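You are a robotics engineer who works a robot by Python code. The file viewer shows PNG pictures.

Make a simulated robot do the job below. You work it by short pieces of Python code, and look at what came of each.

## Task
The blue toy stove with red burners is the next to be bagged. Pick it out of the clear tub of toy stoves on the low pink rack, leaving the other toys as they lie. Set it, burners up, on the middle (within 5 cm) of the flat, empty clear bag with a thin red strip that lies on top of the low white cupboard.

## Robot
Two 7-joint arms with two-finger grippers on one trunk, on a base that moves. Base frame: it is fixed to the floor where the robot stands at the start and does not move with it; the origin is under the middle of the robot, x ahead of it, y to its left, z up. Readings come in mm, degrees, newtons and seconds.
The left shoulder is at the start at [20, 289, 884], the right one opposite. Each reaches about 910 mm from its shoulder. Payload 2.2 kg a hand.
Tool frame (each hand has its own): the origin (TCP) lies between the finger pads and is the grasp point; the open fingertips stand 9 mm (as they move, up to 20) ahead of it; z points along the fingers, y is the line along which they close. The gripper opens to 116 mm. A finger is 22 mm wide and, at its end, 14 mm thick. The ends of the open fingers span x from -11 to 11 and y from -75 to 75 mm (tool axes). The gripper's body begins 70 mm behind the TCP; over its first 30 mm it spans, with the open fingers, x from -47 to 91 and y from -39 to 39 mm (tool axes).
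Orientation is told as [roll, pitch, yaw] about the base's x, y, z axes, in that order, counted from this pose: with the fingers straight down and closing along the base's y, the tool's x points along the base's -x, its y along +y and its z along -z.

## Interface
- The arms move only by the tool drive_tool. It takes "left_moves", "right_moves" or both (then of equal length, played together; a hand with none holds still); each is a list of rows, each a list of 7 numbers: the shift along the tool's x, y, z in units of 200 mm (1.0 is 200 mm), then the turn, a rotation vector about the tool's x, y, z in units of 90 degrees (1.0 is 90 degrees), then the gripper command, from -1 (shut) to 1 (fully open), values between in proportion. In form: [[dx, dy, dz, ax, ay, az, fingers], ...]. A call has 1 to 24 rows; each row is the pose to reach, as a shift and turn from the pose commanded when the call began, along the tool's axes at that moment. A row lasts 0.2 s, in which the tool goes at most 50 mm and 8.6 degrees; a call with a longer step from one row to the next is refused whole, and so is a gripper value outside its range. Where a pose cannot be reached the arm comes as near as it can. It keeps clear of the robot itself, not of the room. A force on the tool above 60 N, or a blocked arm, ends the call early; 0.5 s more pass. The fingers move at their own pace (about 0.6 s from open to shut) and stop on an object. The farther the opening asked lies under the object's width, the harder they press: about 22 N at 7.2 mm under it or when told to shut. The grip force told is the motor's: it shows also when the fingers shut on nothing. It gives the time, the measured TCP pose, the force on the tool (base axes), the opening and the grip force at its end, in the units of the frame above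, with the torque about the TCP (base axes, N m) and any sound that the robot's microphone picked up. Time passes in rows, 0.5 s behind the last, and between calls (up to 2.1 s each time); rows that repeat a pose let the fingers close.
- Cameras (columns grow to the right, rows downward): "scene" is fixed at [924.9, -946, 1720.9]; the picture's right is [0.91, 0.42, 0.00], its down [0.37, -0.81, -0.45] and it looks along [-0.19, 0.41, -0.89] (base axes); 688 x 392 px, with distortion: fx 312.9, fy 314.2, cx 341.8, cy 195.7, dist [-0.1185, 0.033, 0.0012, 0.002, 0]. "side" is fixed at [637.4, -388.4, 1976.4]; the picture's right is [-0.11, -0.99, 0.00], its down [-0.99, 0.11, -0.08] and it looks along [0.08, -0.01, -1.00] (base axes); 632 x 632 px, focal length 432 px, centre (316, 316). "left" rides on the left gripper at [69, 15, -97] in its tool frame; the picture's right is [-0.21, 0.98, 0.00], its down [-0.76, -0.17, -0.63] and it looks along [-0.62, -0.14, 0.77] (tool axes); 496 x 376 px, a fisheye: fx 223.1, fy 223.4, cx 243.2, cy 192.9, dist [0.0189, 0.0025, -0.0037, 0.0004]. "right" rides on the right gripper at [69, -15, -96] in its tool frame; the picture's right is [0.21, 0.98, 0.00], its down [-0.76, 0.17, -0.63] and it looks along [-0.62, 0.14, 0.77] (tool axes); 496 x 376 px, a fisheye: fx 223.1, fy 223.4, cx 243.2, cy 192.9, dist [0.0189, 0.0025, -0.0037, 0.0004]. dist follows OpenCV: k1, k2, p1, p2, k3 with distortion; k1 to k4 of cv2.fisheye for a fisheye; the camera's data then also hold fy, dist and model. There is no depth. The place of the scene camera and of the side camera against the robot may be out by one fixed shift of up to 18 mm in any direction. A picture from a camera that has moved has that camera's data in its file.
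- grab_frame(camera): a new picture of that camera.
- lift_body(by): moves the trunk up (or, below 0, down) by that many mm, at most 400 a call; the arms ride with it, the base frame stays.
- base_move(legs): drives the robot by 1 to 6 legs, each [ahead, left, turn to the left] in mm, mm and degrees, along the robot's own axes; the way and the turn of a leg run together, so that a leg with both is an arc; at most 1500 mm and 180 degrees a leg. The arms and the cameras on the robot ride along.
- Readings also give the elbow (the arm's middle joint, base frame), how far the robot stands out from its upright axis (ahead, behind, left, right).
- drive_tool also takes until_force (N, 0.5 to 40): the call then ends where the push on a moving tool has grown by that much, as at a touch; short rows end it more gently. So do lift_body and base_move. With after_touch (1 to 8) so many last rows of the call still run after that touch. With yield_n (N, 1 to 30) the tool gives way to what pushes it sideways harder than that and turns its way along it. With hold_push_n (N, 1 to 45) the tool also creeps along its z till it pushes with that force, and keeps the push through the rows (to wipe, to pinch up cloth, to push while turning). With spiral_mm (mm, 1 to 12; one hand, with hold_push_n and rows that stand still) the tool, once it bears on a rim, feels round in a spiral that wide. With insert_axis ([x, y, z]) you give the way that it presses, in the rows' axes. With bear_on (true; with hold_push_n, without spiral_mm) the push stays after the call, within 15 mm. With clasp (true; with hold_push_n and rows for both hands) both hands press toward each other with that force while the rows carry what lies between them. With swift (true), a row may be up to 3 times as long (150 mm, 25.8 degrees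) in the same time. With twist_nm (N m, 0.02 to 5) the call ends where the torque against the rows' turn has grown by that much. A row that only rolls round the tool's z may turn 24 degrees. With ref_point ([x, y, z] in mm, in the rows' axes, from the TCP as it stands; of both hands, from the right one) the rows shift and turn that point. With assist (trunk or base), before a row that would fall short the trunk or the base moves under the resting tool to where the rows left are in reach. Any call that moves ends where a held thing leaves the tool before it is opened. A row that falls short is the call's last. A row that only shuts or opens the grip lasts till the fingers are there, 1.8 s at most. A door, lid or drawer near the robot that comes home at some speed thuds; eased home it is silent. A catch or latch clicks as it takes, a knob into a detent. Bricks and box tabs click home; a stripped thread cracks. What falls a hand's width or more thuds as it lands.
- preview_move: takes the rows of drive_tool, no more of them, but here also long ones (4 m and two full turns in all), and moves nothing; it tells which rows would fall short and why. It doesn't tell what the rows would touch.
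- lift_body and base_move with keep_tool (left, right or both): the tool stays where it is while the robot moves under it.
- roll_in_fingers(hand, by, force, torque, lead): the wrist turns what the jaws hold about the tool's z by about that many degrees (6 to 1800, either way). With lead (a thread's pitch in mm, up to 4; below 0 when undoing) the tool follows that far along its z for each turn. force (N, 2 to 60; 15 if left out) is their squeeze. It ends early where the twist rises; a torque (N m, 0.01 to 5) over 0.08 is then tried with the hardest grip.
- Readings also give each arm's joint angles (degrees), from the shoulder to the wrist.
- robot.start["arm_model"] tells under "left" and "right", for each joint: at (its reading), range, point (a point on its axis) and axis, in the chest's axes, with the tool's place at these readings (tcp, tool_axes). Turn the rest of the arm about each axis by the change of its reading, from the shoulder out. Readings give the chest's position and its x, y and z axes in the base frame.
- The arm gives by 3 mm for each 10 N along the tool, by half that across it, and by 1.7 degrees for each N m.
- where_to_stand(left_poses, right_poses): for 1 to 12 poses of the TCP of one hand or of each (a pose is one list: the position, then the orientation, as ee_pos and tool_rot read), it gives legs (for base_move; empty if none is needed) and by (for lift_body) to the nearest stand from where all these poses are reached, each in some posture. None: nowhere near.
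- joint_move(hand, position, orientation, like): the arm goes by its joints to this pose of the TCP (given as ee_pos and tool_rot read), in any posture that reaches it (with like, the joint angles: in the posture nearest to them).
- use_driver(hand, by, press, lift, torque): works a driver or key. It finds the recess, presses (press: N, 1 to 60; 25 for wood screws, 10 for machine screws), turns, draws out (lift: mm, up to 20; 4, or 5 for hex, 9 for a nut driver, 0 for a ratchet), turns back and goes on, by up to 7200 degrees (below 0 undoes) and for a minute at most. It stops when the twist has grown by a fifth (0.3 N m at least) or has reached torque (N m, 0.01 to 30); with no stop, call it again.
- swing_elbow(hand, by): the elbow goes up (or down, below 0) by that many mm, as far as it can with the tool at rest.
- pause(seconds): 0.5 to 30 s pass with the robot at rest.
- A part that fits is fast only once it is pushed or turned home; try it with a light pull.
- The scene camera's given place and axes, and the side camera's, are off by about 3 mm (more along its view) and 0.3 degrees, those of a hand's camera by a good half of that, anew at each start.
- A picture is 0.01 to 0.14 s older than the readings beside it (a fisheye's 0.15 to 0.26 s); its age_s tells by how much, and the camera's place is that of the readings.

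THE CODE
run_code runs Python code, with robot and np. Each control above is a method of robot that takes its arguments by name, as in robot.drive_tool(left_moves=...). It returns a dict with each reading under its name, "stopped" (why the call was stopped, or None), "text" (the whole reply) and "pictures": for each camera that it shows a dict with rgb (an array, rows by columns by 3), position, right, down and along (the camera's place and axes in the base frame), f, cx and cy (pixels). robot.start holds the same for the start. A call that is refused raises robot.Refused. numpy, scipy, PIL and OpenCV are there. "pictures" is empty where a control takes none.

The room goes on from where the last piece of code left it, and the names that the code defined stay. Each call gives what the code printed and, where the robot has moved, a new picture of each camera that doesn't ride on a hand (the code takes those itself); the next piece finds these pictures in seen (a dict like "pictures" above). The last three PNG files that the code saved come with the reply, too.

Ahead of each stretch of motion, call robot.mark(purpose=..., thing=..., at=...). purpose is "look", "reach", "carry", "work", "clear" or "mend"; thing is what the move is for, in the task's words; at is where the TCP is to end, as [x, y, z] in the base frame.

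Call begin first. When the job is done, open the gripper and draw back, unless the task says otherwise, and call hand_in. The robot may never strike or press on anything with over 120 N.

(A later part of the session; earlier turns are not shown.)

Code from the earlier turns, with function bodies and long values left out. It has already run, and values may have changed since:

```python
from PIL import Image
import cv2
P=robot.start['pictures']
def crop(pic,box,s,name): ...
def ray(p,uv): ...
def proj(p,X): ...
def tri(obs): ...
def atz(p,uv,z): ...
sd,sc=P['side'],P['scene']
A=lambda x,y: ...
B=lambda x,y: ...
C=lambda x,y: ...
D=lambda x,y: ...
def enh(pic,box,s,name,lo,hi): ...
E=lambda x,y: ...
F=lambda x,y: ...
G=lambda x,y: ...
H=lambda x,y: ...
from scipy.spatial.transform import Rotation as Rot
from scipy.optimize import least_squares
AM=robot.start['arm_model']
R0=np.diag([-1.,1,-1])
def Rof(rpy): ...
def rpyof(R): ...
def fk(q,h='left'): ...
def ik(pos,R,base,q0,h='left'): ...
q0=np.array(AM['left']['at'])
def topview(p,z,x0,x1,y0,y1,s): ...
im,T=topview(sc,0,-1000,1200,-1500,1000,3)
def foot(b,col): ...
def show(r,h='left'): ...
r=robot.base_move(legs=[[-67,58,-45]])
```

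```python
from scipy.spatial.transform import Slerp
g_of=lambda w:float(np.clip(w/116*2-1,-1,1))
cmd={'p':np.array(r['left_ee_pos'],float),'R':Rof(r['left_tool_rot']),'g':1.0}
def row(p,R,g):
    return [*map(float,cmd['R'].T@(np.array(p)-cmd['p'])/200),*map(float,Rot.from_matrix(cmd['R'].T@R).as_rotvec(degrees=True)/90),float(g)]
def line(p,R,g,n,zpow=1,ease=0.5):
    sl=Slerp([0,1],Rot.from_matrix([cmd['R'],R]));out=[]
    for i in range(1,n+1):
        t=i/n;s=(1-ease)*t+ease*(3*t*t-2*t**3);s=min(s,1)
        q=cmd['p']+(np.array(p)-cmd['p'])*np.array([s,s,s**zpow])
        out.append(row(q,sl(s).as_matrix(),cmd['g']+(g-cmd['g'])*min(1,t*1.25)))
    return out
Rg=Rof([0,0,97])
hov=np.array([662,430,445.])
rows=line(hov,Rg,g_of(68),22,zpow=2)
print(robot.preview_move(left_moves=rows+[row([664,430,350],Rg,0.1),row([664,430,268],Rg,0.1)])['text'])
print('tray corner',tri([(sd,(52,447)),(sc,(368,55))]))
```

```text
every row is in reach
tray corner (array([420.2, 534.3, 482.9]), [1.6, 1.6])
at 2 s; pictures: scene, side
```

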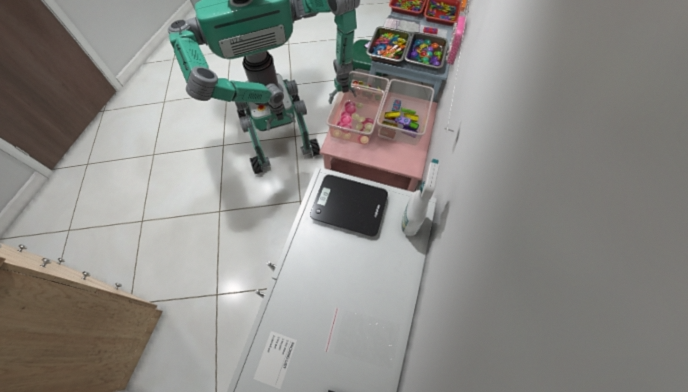

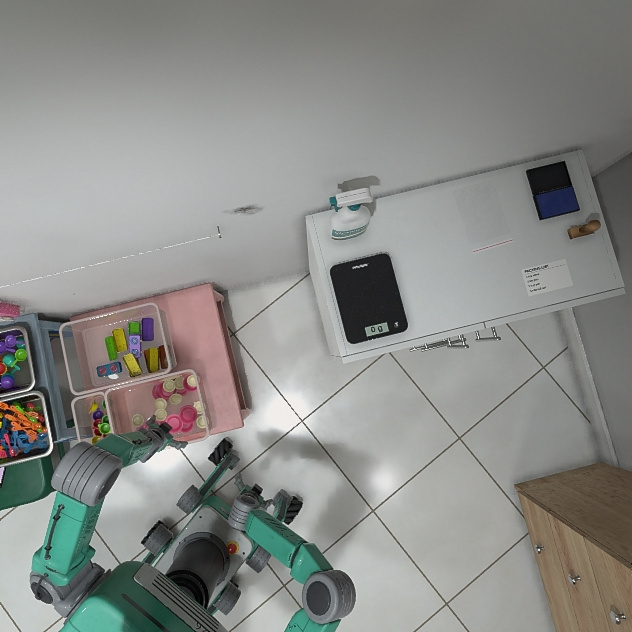

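```python
L0=robot.grab_frame(camera='left')['pictures']['left']
def go(p,R,g,n,zpow=1,ease=0.5,**kw):
    r=robot.drive_tool(left_moves=line(p,R,g,n,zpow,ease),**kw)
    if r['stopped'] is None: cmd.update(p=np.array(p,float),R=R,g=g)
    else: cmd.update(p=np.array(r['left_ee_pos'],float),R=Rof(r['left_tool_rot']),g=g)
    show(r);return r
robot.mark(purpose='reach',thing='blue toy stove with red burners',at=hov.tolist())
r=go(hov,Rg,g_of(68),22,zpow=2)
L1=robot.grab_frame(camera='left')['pictures']['left']
crop(L1,(0,0,496,376),2.5,'a.png');crop(L0,(0,0,496,376),2.5,'b.png')
print(proj(L1,[[663.9,450.6,276.8],[669.4,407.2,272.8]]))
```

```text
{'stopped': None, 'time': 7.9, 'left_ee_pos': [662.0, 430.1, 446.2], 'left_tool_rot': [-0.2, -0.1, 96.9], 'left_ft_force': [-0.6, -0.2, 0.5], 'left_moment': [0.01, 0.0, 0.0], 'left_width': 68.1, 'left_grasp_force': 0.1, 'left_joint angles': [116.8, 51.7, -33.9, 86.3, 31.9, -22.9, 53.8], 'left_elbow': [531.8, 333.7, 956.6], 'robot x, y, heading': [-38.6, 78.9, -44.9], 'chest position': [-33.3, 77.3, 882.6]}
[[243.9293483  114.14358259]
 [235.82844788  79.86895885]]
at 8 s; pictures: scene, side, a.png, b.png
```

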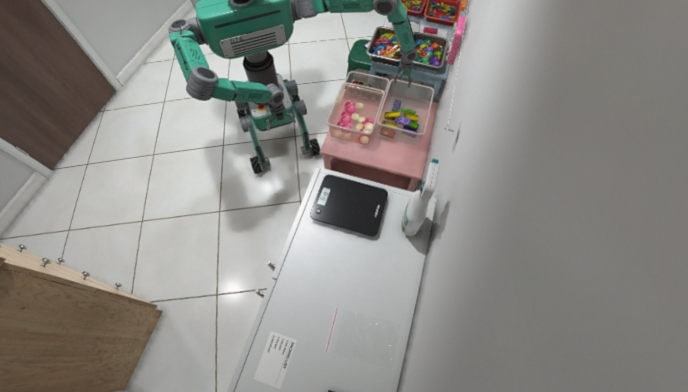

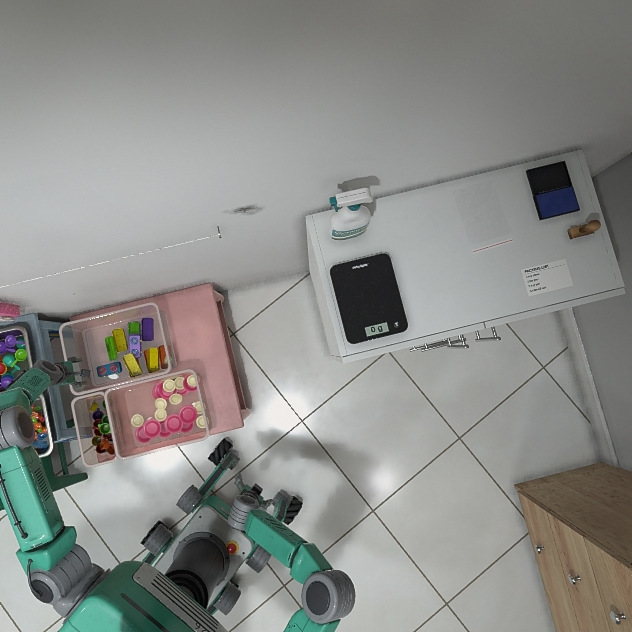

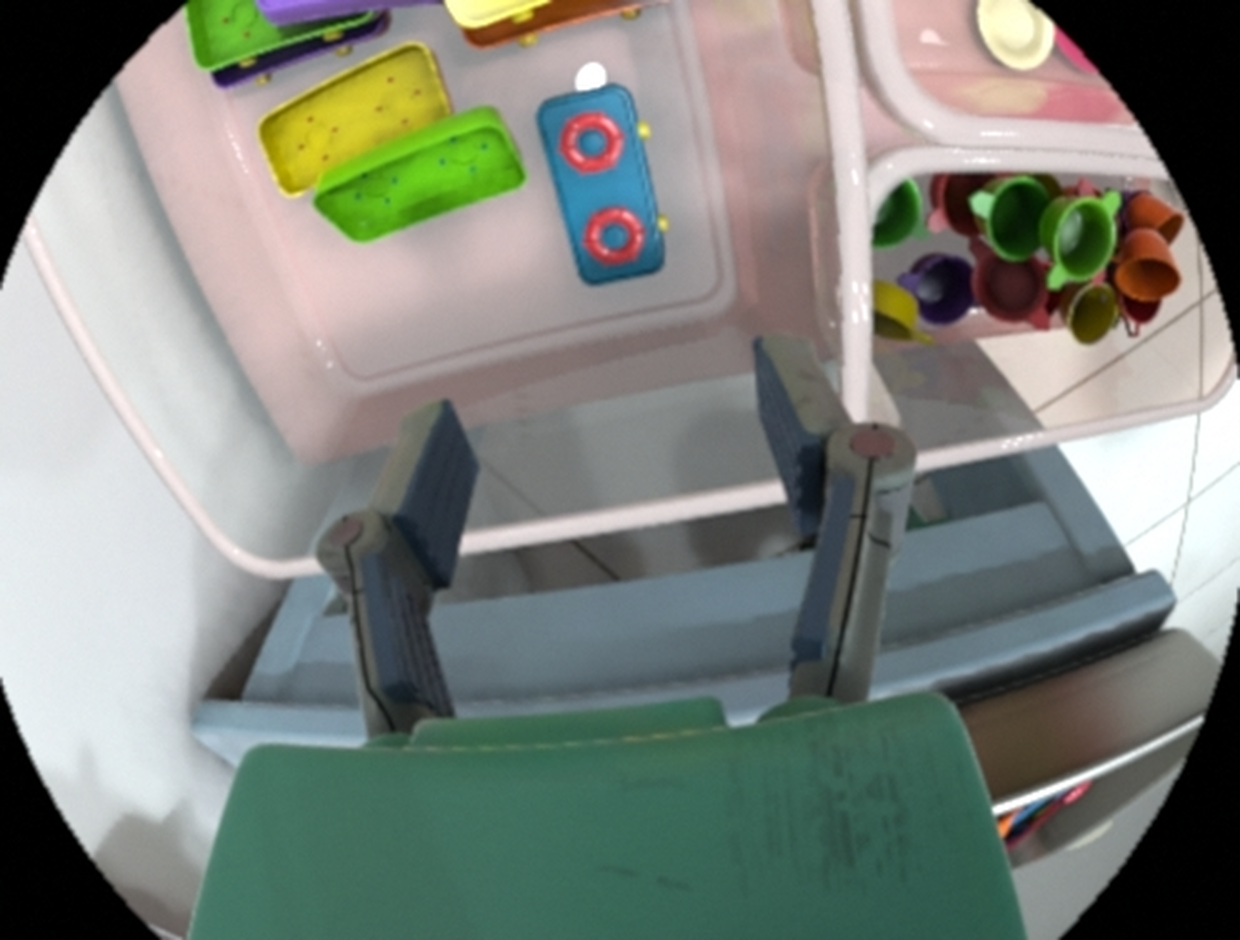

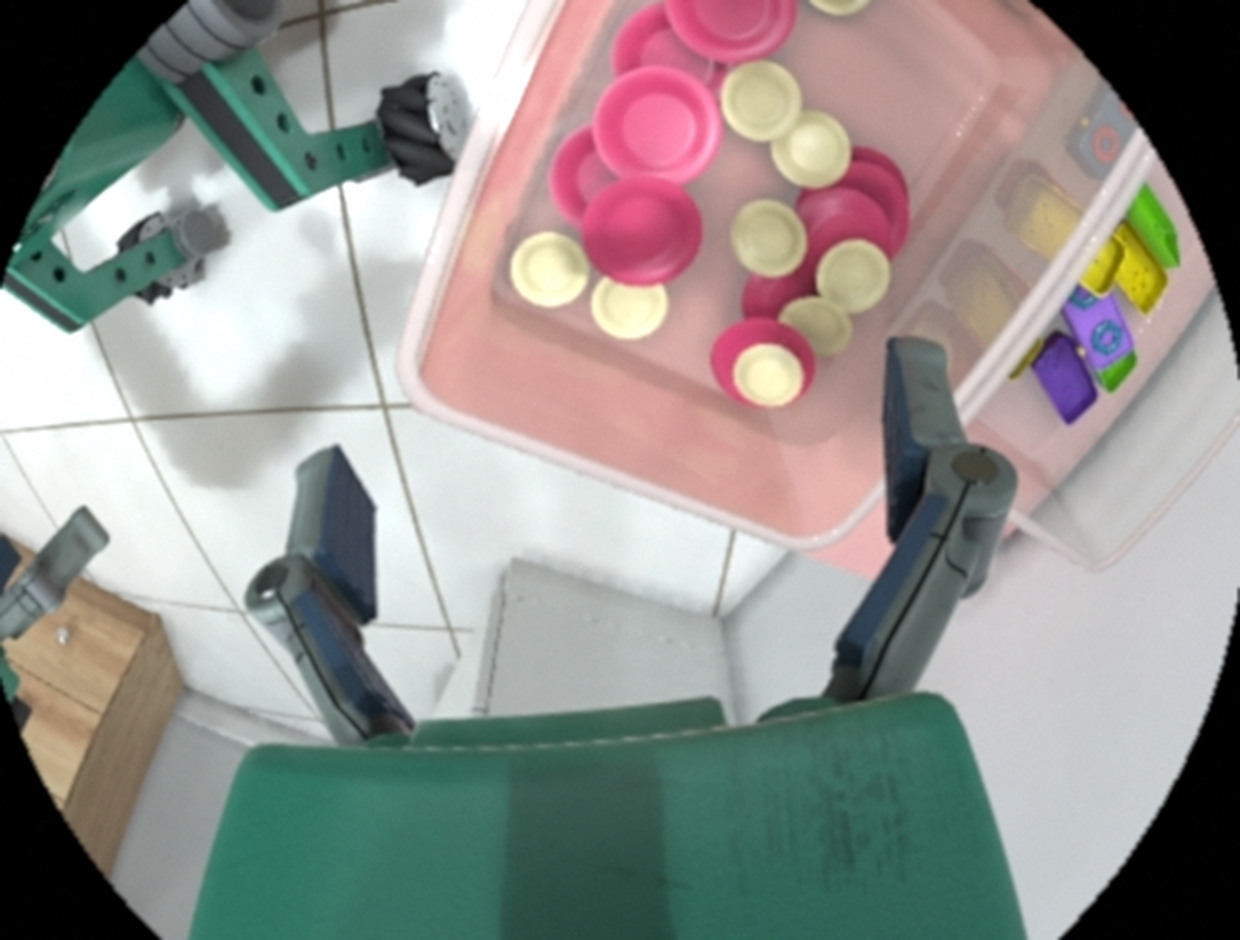

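```python
J=lambda x,y:(x/2.5-.5,y/2.5-.5)
print('burnR',tri([(L1,J(592,143)),(L0,J(1105,145))]),tri([(L1,J(592,143)),(L0,J(1105,145)),(P['left'],H(572,478))]))
print('burnL',tri([(L1,J(615,236)),(P['left'],H(607,471))]))
print('knobR',tri([(L1,J(645,130)),(L0,J(1084,121))]))
for z in (265,270):
  print(z,[atz(L1,J(*u),z) for u in [(592,143),(615,236),(537,100),(628,82),(666,268),(582,287),(527,180),(645,130),(664,224)]])
for z in (375,390):
  print('rim',z,[atz(L1,J(*u),z) for u in [(842,300),(830,120),(620,508),(760,485)]])
im,T=topview(L1,268,560,800,300,540,0.25)
for x in range(560,801,20): cv2.line(im,T(x,540),T(x,535),(0,0,0));cv2.putText(im,str(x),T(x,534),0,.4,(0,0,0))
for y in range(300,541,20): cv2.line(im,T(800,y),T(795,y),(0,0,0));cv2.putText(im,str(y),T(792,y),0,.4,(0,0,0))
Image.fromarray(im).save('a.png')
crop(P['left'],(260,205,330,275),12,'b.png')
crop(L0,(415,25,485,95),12,'c.png')
```

```text
burnR (array([664.1, 379.8, 287.9]), [2.0, 2.0]) (array([664.9, 381.6, 284.2]), [3.2, 1.9, 2.0])
burnL (array([659.6, 424.2, 284.8]), [1.3, 1.3])
knobR (array([640.5, 376.7, 283.6]), [2.6, 2.6])
265 [array([666.2, 379.9, 265. ]), array([659.8, 427.8, 265. ]), array([689.2, 355.8, 265. ]), array([646.9, 351.9, 265. ]), array([635.5, 446.8, 265. ]), array([679.3, 453.4, 265. ]), array([699.2, 394.3, 265. ]), array([641. , 375.8, 265. ]), array([635.2, 423.4, 265. ])]
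270 [array([666. , 379.5, 270. ]), array([659.7, 426.5, 270. ]), array([688.6, 355.9, 270. ]), array([647.1, 352. , 270. ]), array([635.8, 445.2, 270. ]), array([678.8, 451.7, 270. ]), array([698.4, 393.7, 270. ]), array([641.3, 375.5, 270. ]), array([635.5, 422.3, 270. ])]
rim 375 [array([584.8, 424.8, 375. ]), array([592.1, 366.2, 375. ]), array([665.6, 508.8, 375. ]), array([608.8, 501.9, 375. ])]
rim 390 [array([591. , 418.9, 390. ]), array([597.7, 365.5, 390. ]), array([664.7, 495.4, 390. ]), array([612.9, 489.2, 390. ])]
at 8 s; pictures: a.png, b.png, c.png
```

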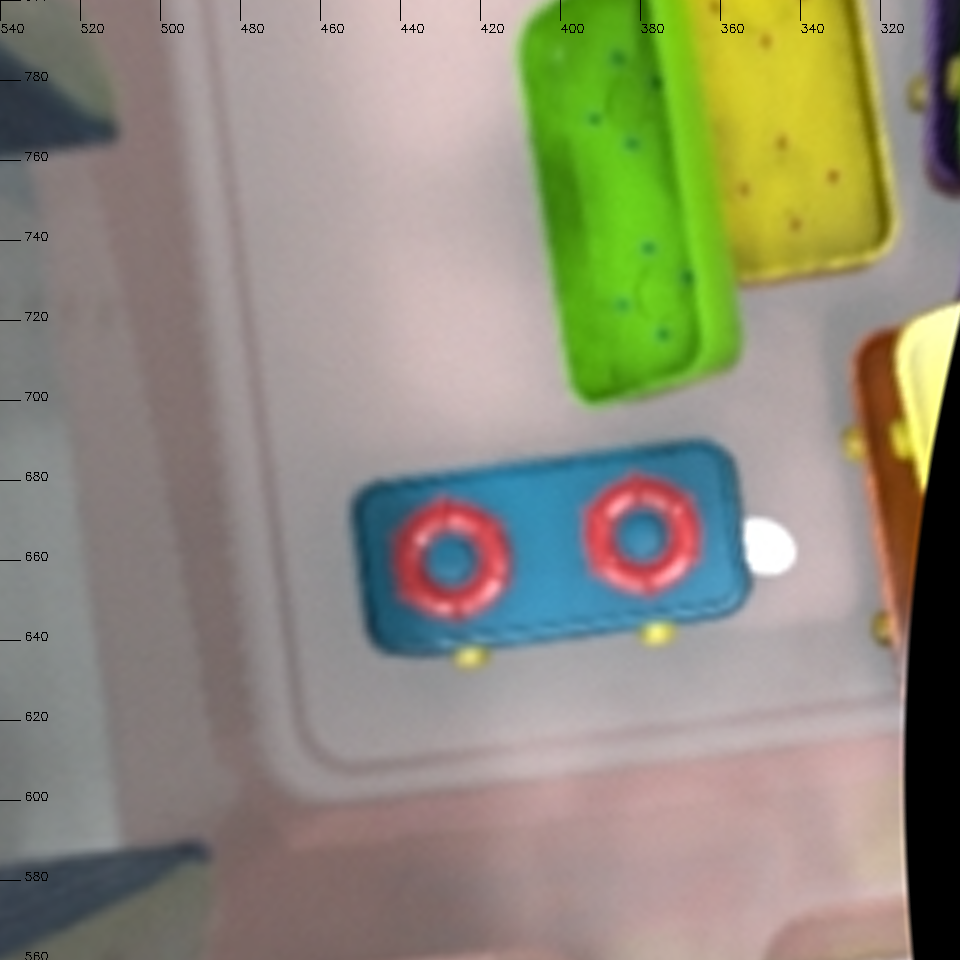

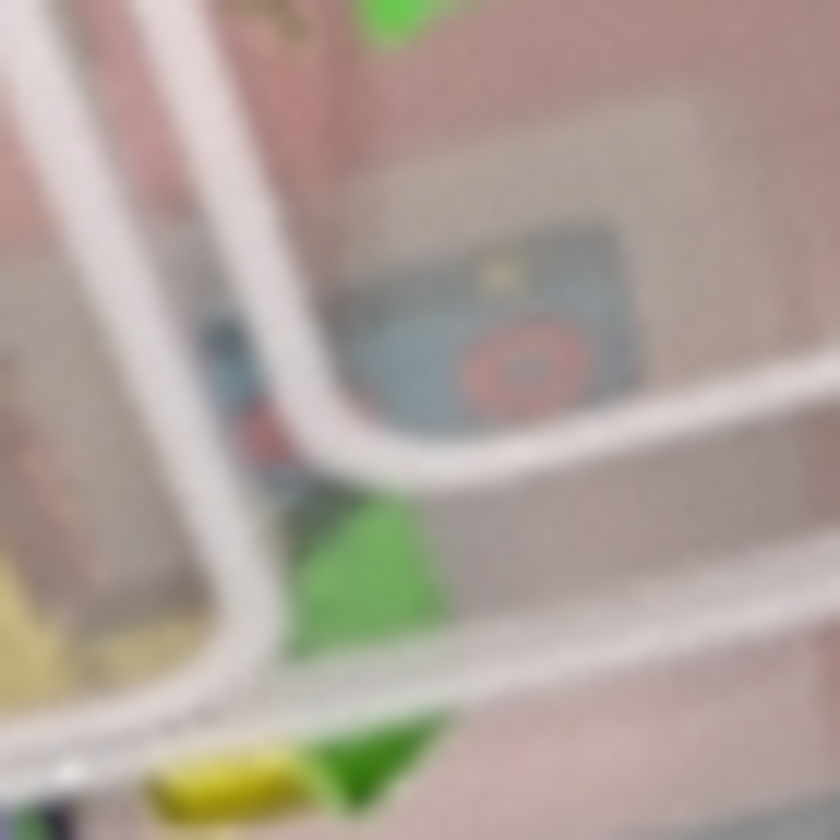

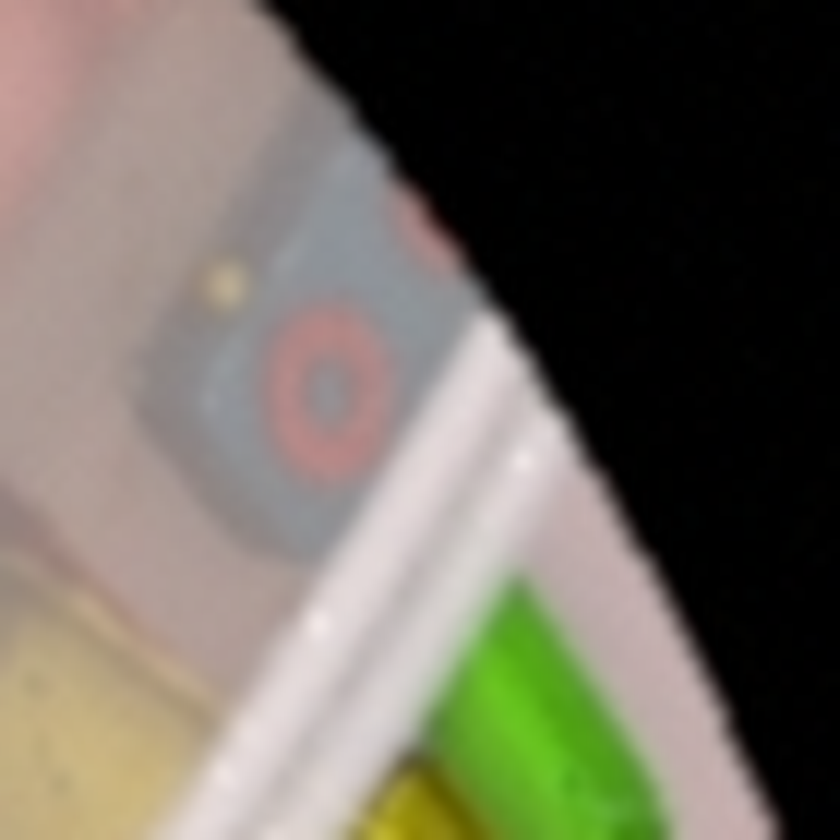

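```python
Rg=Rof([0,0,97.6])
pre=np.array([663,407,322.])
robot.mark(purpose='reach',thing='blue toy stove with red burners',at=pre.tolist())
r=go(pre,Rg,g_of(58),8,zpow=1.3,ease=0.7)
L2=robot.grab_frame(camera='left')['pictures']['left']
crop(L2,(0,0,496,376),2.5,'a.png')
def burners(p,box):
    im=p['rgb'].astype(float);m=((im[...,0]-np.maximum(im[...,1],im[...,2]))>35)
    big=cv2.resize(im,None,fx=4,fy=4,interpolation=cv2.INTER_CUBIC)
    m=((big[...,0]-np.maximum(big[...,1],big[...,2]))>35).astype(np.uint8)
    mm=np.zeros_like(m);x0,y0,x1,y1=[4*b for b in box];mm[y0:y1,x0:x1]=m[y0:y1,x0:x1]
    cs,_=cv2.findContours(mm,cv2.RETR_EXTERNAL,cv2.CHAIN_APPROX_NONE)
    cs=sorted(cs,key=cv2.contourArea)[-2:]
    return sorted([(c.reshape(-1,2)+.5)/4-.5 for c in cs],key=lambda c:c[:,1].mean())
def circ(p,c,z):
    X=np.array([atz(p,u,z)[:2] for u in c[::3]]);s=np.linalg.lstsq(np.c_[2*X,np.ones(len(X))],(X**2).sum(1),rcond=None)[0]
    return np.r_[s[:2],np.sqrt(s[2]+s[0]**2+s[1]**2)].round(1)
b1=burners(L1,(215,38,265,112));b2=burners(L2,(190,40,310,230))
for z in (270,275,280,285):
    print(z,[circ(L1,c,z) for c in b1],[circ(L2,c,z) for c in b2])
```

```text
{'stopped': None, 'time': 10.0, 'left_ee_pos': [663.7, 406.0, 324.5], 'left_tool_rot': [-0.1, 0.1, 97.5], 'left_ft_force': [-0.1, -0.4, 0.4], 'left_moment': [0.01, 0.01, 0.01], 'left_width': 56.9, 'left_grasp_force': 0.1, 'left_joint angles': [86.4, 53.1, -8.9, 69.9, 35.0, -21.1, 56.5], 'left_elbow': [533.6, 323.7, 838.4], 'robot x, y, heading': [-38.6, 78.9, -44.9], 'chest position': [-33.2, 77.2, 882.6]}
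270 [array([666.3, 379.4,  14.1]), array([660.2, 426.8,  14.1])] [array([667.4, 385. ,  15.1]), array([660.9, 435. ,  14.9])]
275 [array([666.1, 379. ,  13.8]), array([660.1, 425.5,  13.8])] [array([667.1, 383.3,  14.6]), array([660.8, 431.7,  14.4])]
280 [array([665.9, 378.7,  13.6]), array([660. , 424.3,  13.6])] [array([666.7, 381.7,  14.1]), array([660.6, 428.4,  13.9])]
285 [array([665.7, 378.3,  13.3]), array([659.9, 423. ,  13.3])] [array([666.4, 380. ,  13.6]), array([660.5, 425.1,  13.4])]
at 10 s; pictures: scene, side, a.png
```

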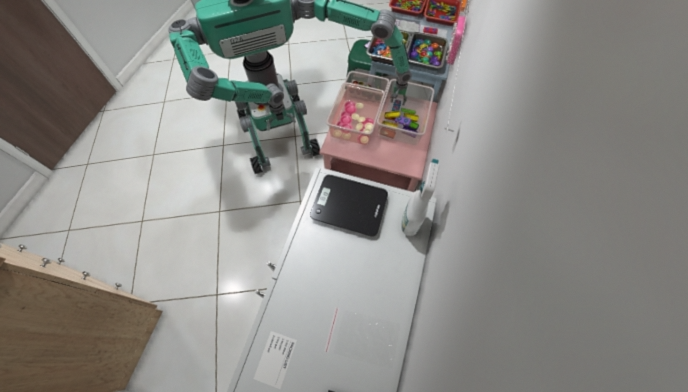

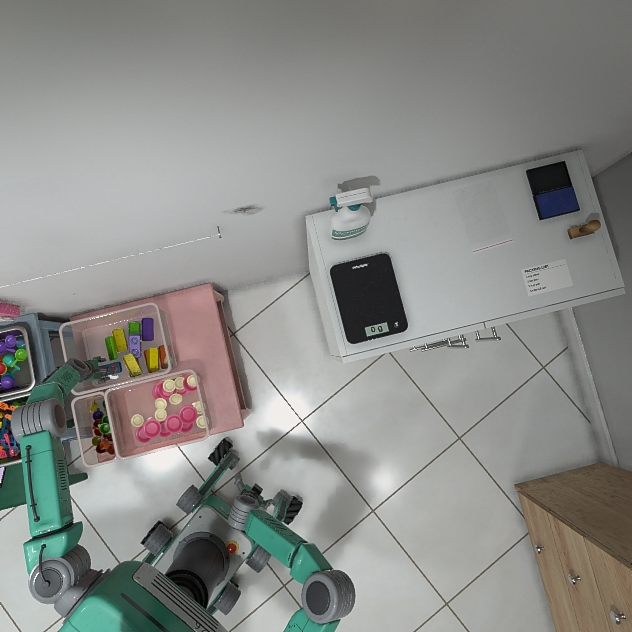

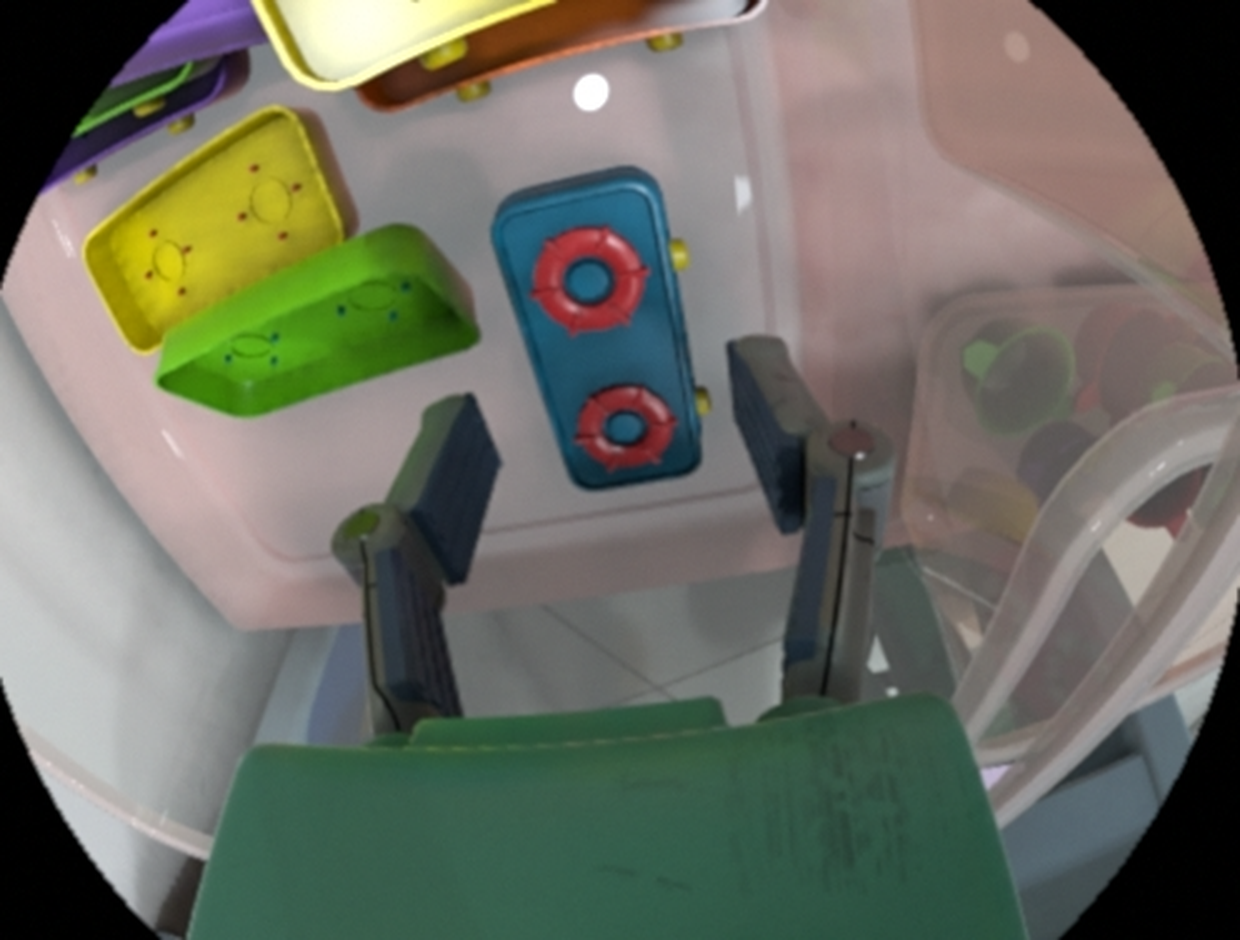

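```python
rr=robot.grab_frame(camera='left');L2=rr['pictures']['left'];show(rr);print(L2['position'],L1['position'])
b2=burners(L2,(190,40,310,230))
for z in (280,285,290):
    print(z,[circ(L1,c,z) for c in b1],[circ(L2,c,z) for c in b2])
crop(L2,(150,40,350,240),5,'a.png')
# plane sweep on the floor groove
def hp(im):
    g=cv2.cvtColor(im,cv2.COLOR_RGB2GRAY).astype(np.float32);return cv2.GaussianBlur(g,(0,0),2)-cv2.GaussianBlur(g,(0,0),8)
def ncc(a,b): a=a-a.mean();b=b-b.mean();return float((a*b).sum()/np.sqrt((a*a).sum()*(b*b).sum()))
for name,reg in [('groove left',(690,705,450,495)),('groove near',(603,630,335,400)),('groove far',(760,850,450,510)),('burners',(648,680,362,440)),('yellow inside',(735,800,318,350)),('green tip',(693,730,380,405))]:
    zs=np.arange(245,305,1.);s=[ncc(hp(topview(L1,z,*reg,0.4)[0]),hp(topview(L2,z,*reg,0.4)[0])) for z in zs]
    print(name,zs[np.argmax(s)],round(max(s),2))
im,T=topview(L2,280,580,760,320,500,0.2)
for x in range(580,761,10): cv2.line(im,T(x,500),T(x,497),(0,0,0));cv2.putText(im,str(x),T(x,496),0,.4,(0,0,0))
for y in range(320,501,10): cv2.line(im,T(760,y),T(757,y),(0,0,0));cv2.putText(im,str(y),T(754,y),0,.4,(0,0,0))
eu=np.array([-np.sin(np.radians(7.6)),np.cos(np.radians(7.6))]);ev=np.array([eu[1],-eu[0]])
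c=np.array([662.5,407])
for s in (1,-1):
    cv2.polylines(im,[np.array([T(*(c+eu*a+ev*b*s)) for a,b in [(-11,28.5),(11,28.5),(11,44),(-11,44)]])],True,(255,255,255),1)
Image.fromarray(im).save('b.png')
```

```text
{'stopped': None}
[656.9 335.9 419.6] [655.  358.6 543.4]
280 [array([665.9, 378.7,  13.6]), array([660. , 424.3,  13.6])] [array([666.7, 381.7,  14.1]), array([660.6, 428.4,  14. ])]
285 [array([665.7, 378.3,  13.3]), array([659.9, 423. ,  13.3])] [array([666.4, 380. ,  13.6]), array([660.5, 425.1,  13.5])]
290 [array([665.5, 377.9,  13.1]), array([659.8, 421.8,  13. ])] [array([666. , 378.4,  13.1]), array([660.3, 421.7,  13. ])]
groove left 270.0 0.85
groove near 264.0 0.59
groove far 271.0 0.13
burners 291.0 0.71
yellow inside 281.0 0.54
green tip 288.0 0.89
at 10 s; pictures: a.png, b.png
```

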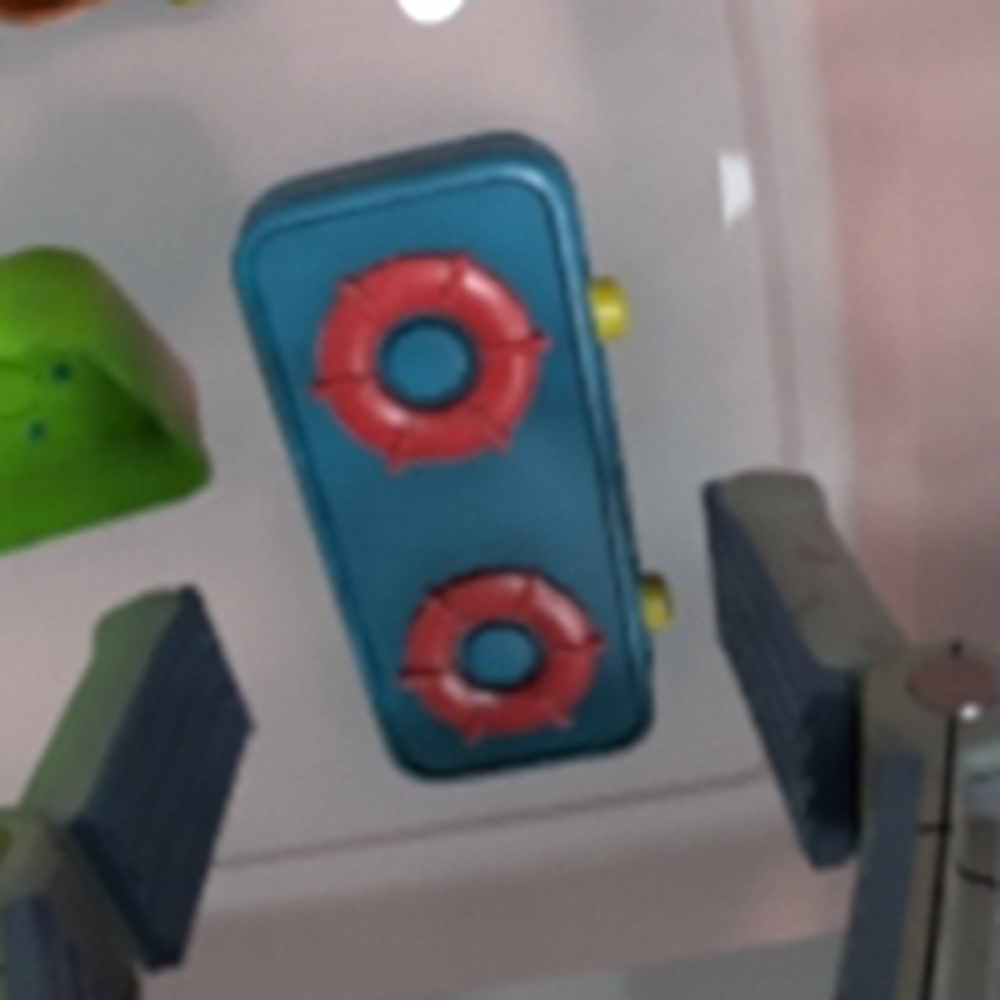

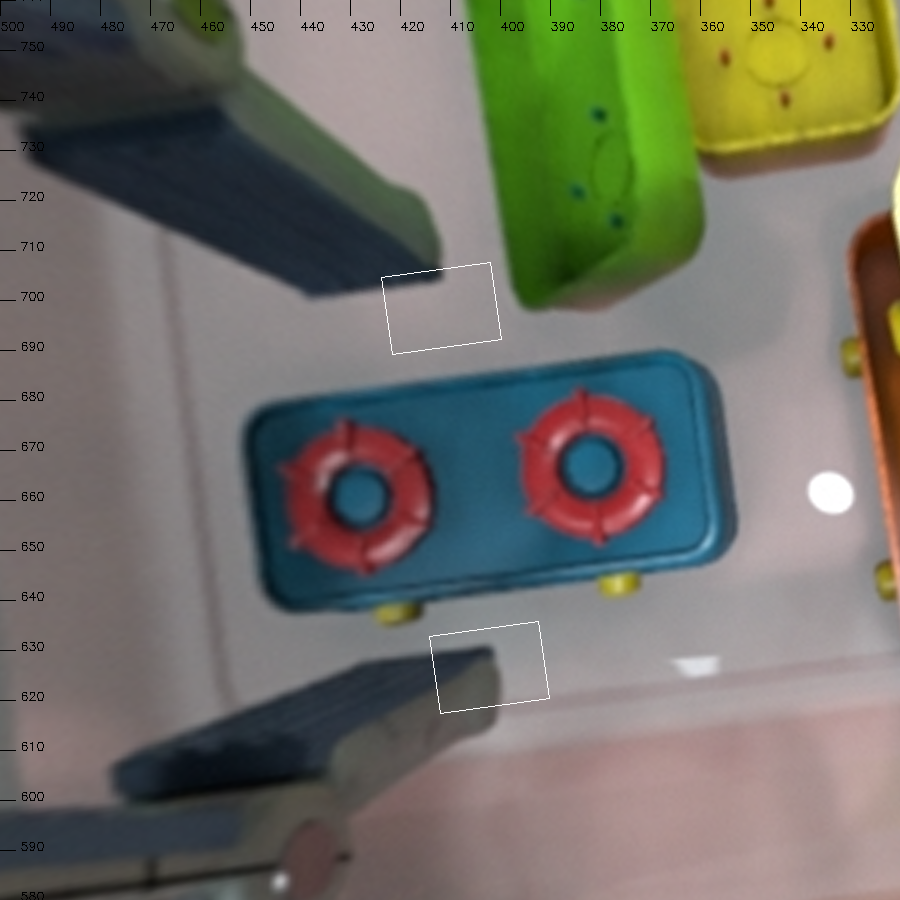

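```python
gp=np.array([662.3,406.3,290.])
robot.mark(purpose='reach',thing='blue toy stove with red burners',at=gp.tolist())
r=go(gp,Rg,cmd['g'],6,ease=0.3,until_force=4)
L3=robot.grab_frame(camera='left')['pictures']['left'];crop(L3,(0,0,496,376),2.5,'a.png')
if r['stopped'] is None:
    r=robot.drive_tool(left_moves=[[0,0,0,0,0,0,g_of(28)]]);cmd['g']=g_of(28);show(r)
    L4=robot.grab_frame(camera='left')['pictures']['left'];crop(L4,(0,0,496,376),2.5,'b.png')
```

```text
{'stopped': "stopped in row 6 (left hand): the force on the tool changed by as much as was asked; the commanded pose now lies on the row's line, as far along as the tool got", 'time': 12.1, 'left_ee_pos': [662.4, 406.4, 291.6], 'left_tool_rot': [-0.1, 0.1, 97.4], 'left_ft_force': [0.0, -0.1, 1.8], 'left_moment': [0.01, 0.04, -0.01], 'left_width': 56.9, 'left_grasp_force': 0.1, 'left_joint angles': [77.4, 52.1, -3.1, 63.5, 36.6, -22.3, 56.9], 'left_elbow': [531.8, 320.4, 807.5], 'robot x, y, heading': [-38.6, 78.9, -44.9], 'chest position': [-33.4, 77.1, 882.6]}
at 12 s; pictures: scene, side, a.png
```

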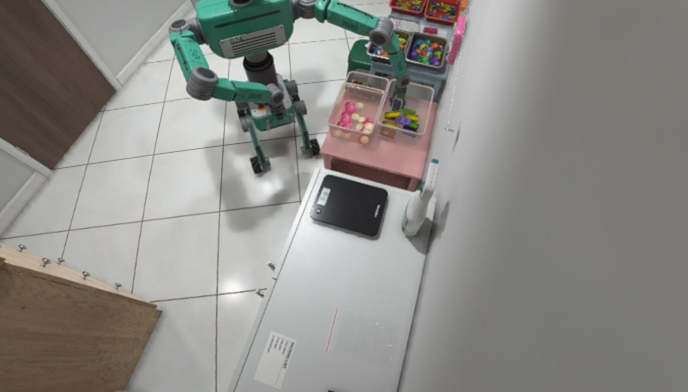

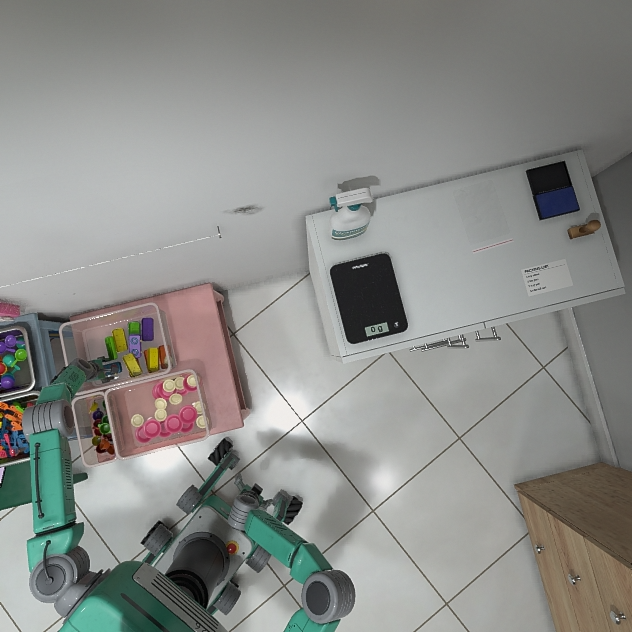

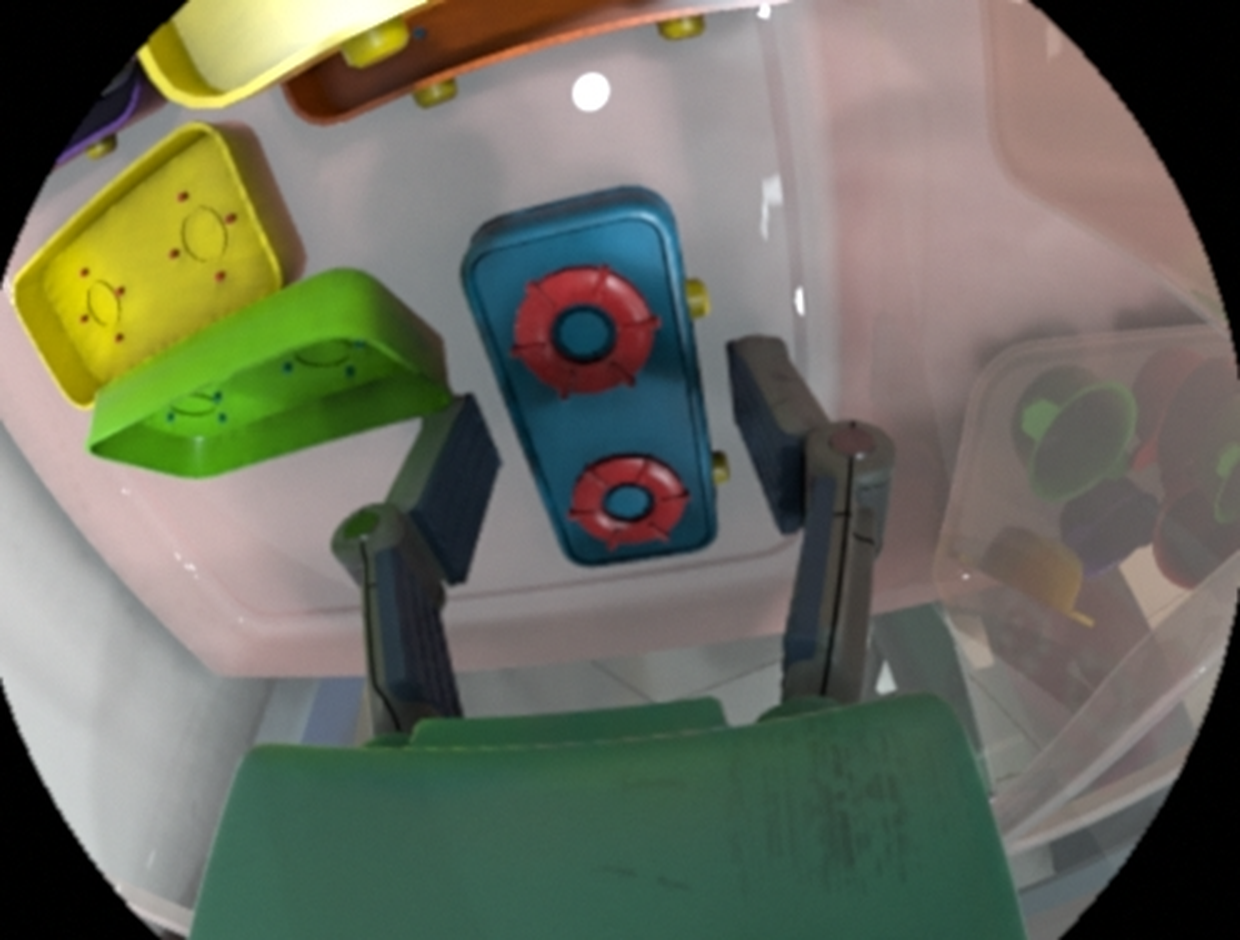

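```python
gp=np.array([662.7,406.0,293.6])
robot.mark(purpose='reach',thing='blue toy stove with red burners',at=gp.tolist())
r=robot.drive_tool(left_moves=[row(gp,Rg,g_of(w)) for w in (52,44,36,28)]);show(r)
cmd.update(p=gp,R=Rg,g=g_of(28))
L4=robot.grab_frame(camera='left')['pictures']['left'];crop(L4,(0,0,496,376),2.5,'a.png')
```

```text
{'stopped': None, 'time': 14.3, 'left_ee_pos': [663.1, 405.0, 294.1], 'left_tool_rot': [0.0, 0.1, 97.9], 'left_ft_force': [0.1, -0.5, 0.6], 'left_moment': [-0.01, -0.04, 0.0], 'left_width': 42.0, 'left_grasp_force': 20.1, 'left_joint angles': [77.9, 52.0, -3.6, 63.8, 36.6, -22.6, 57.5], 'left_elbow': [531.7, 321.9, 808.2], 'robot x, y, heading': [-38.6, 78.9, -44.9], 'chest position': [-33.4, 77.1, 882.6]}
at 14 s; pictures: scene, side, a.png
```

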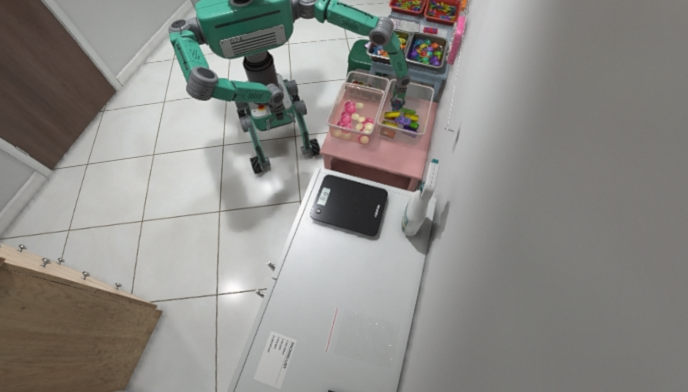

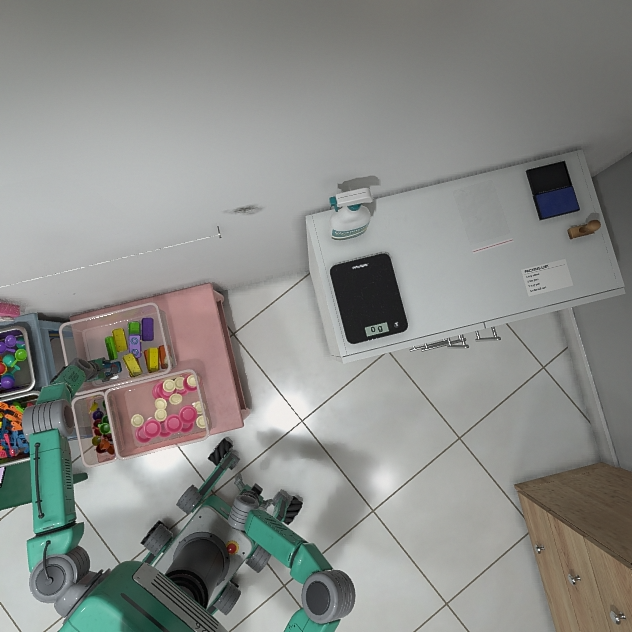

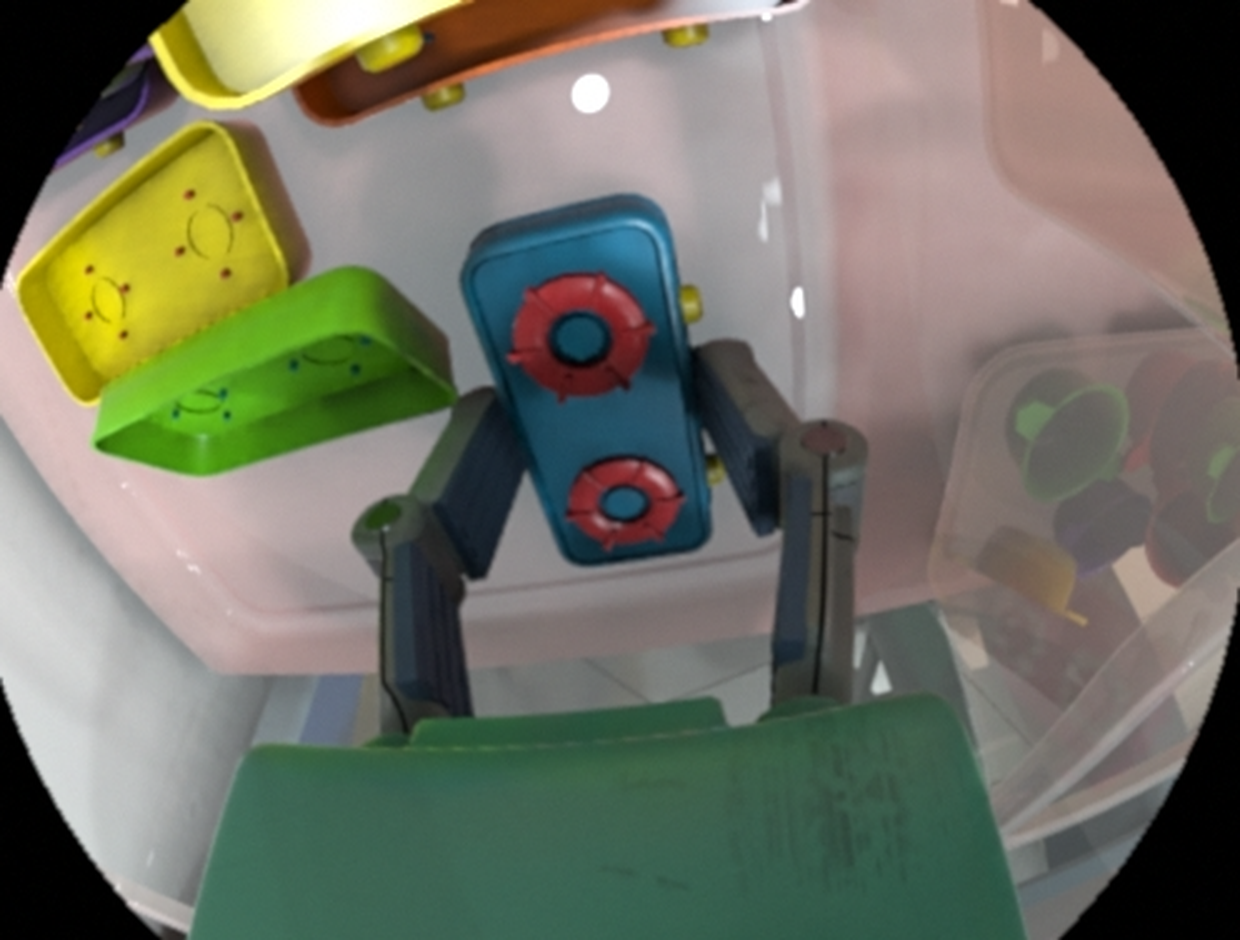

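```python
carry=np.array([622,55,650.])
pts=[gp+np.array([dx,0,dz]) for dx,dz in [(0,6),(0,20),(0,42),(1,70),(2,102),(3,137)]]
a=pts[-1];b=a+np.array([0,0,150]);c_=carry+np.array([15,170,0])
ts=np.linspace(0,1,400)[:,None];cur=(1-ts)**3*a+3*ts*(1-ts)**2*b+3*ts**2*(1-ts)*c_+ts**3*carry
s=np.r_[0,np.cumsum(np.linalg.norm(np.diff(cur,axis=0),axis=1))]
w=np.array([38,41,43,43,43,43,43,43,41,36,28,18,8.]);ss=np.cumsum(w)/w.sum()*s[-1]
pts+=[np.array([np.interp(x,s,cur[:,i]) for i in range(3)]) for x in ss]
rows=[row(p,Rg,cmd['g']) for p in pts]
pv=robot.preview_move(left_moves=rows)['text'];print(s[-1],pv)
q=np.array(r['left_joint angles'])
for pos,yaw,base in [(carry,97.6,(-34,77,-45,882)),((960,-900,830),100,(252,-703,-60,1182))]:
    q,e,pp=ik(pos,Rof([0,0,yaw]),base,q);print(q.round(),round(e,1),pp[3].round())
if pv.startswith('every row'):
    robot.mark(purpose='carry',thing='blue toy stove with red burners',at=carry.tolist())
    r=robot.drive_tool(left_moves=rows);show(r)
    L5=robot.grab_frame(camera='left')['pictures']['left'];crop(L5,(0,0,496,376),2,'a.png')
```

```text
460.68063239076923 every row is in reach
[131.  -2. -28. 102.  36. -39.  96.] 0.0 [ 390.   65. 1103.]
[110.   7. -29.  80.  41. -40. 109.] 0.0 [ 734. -844. 1282.]
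{'stopped': None, 'time': 18.4, 'left_ee_pos': [623.9, 52.9, 651.1], 'left_tool_rot': [0.1, 0.1, 97.9], 'left_ft_force': [0.2, -0.1, 0.6], 'left_moment': [0.02, -0.03, -0.01], 'left_width': 42.0, 'left_grasp_force': 20.4, 'left_joint angles': [130.3, -4.4, -30.6, 102.0, 41.1, -41.3, 91.6], 'left_elbow': [380.7, 50.4, 1098.1], 'robot x, y, heading': [-38.6, 78.9, -44.9], 'chest position': [-35.5, 76.1, 883.4]}
at 18 s; pictures: scene, side, a.png
```

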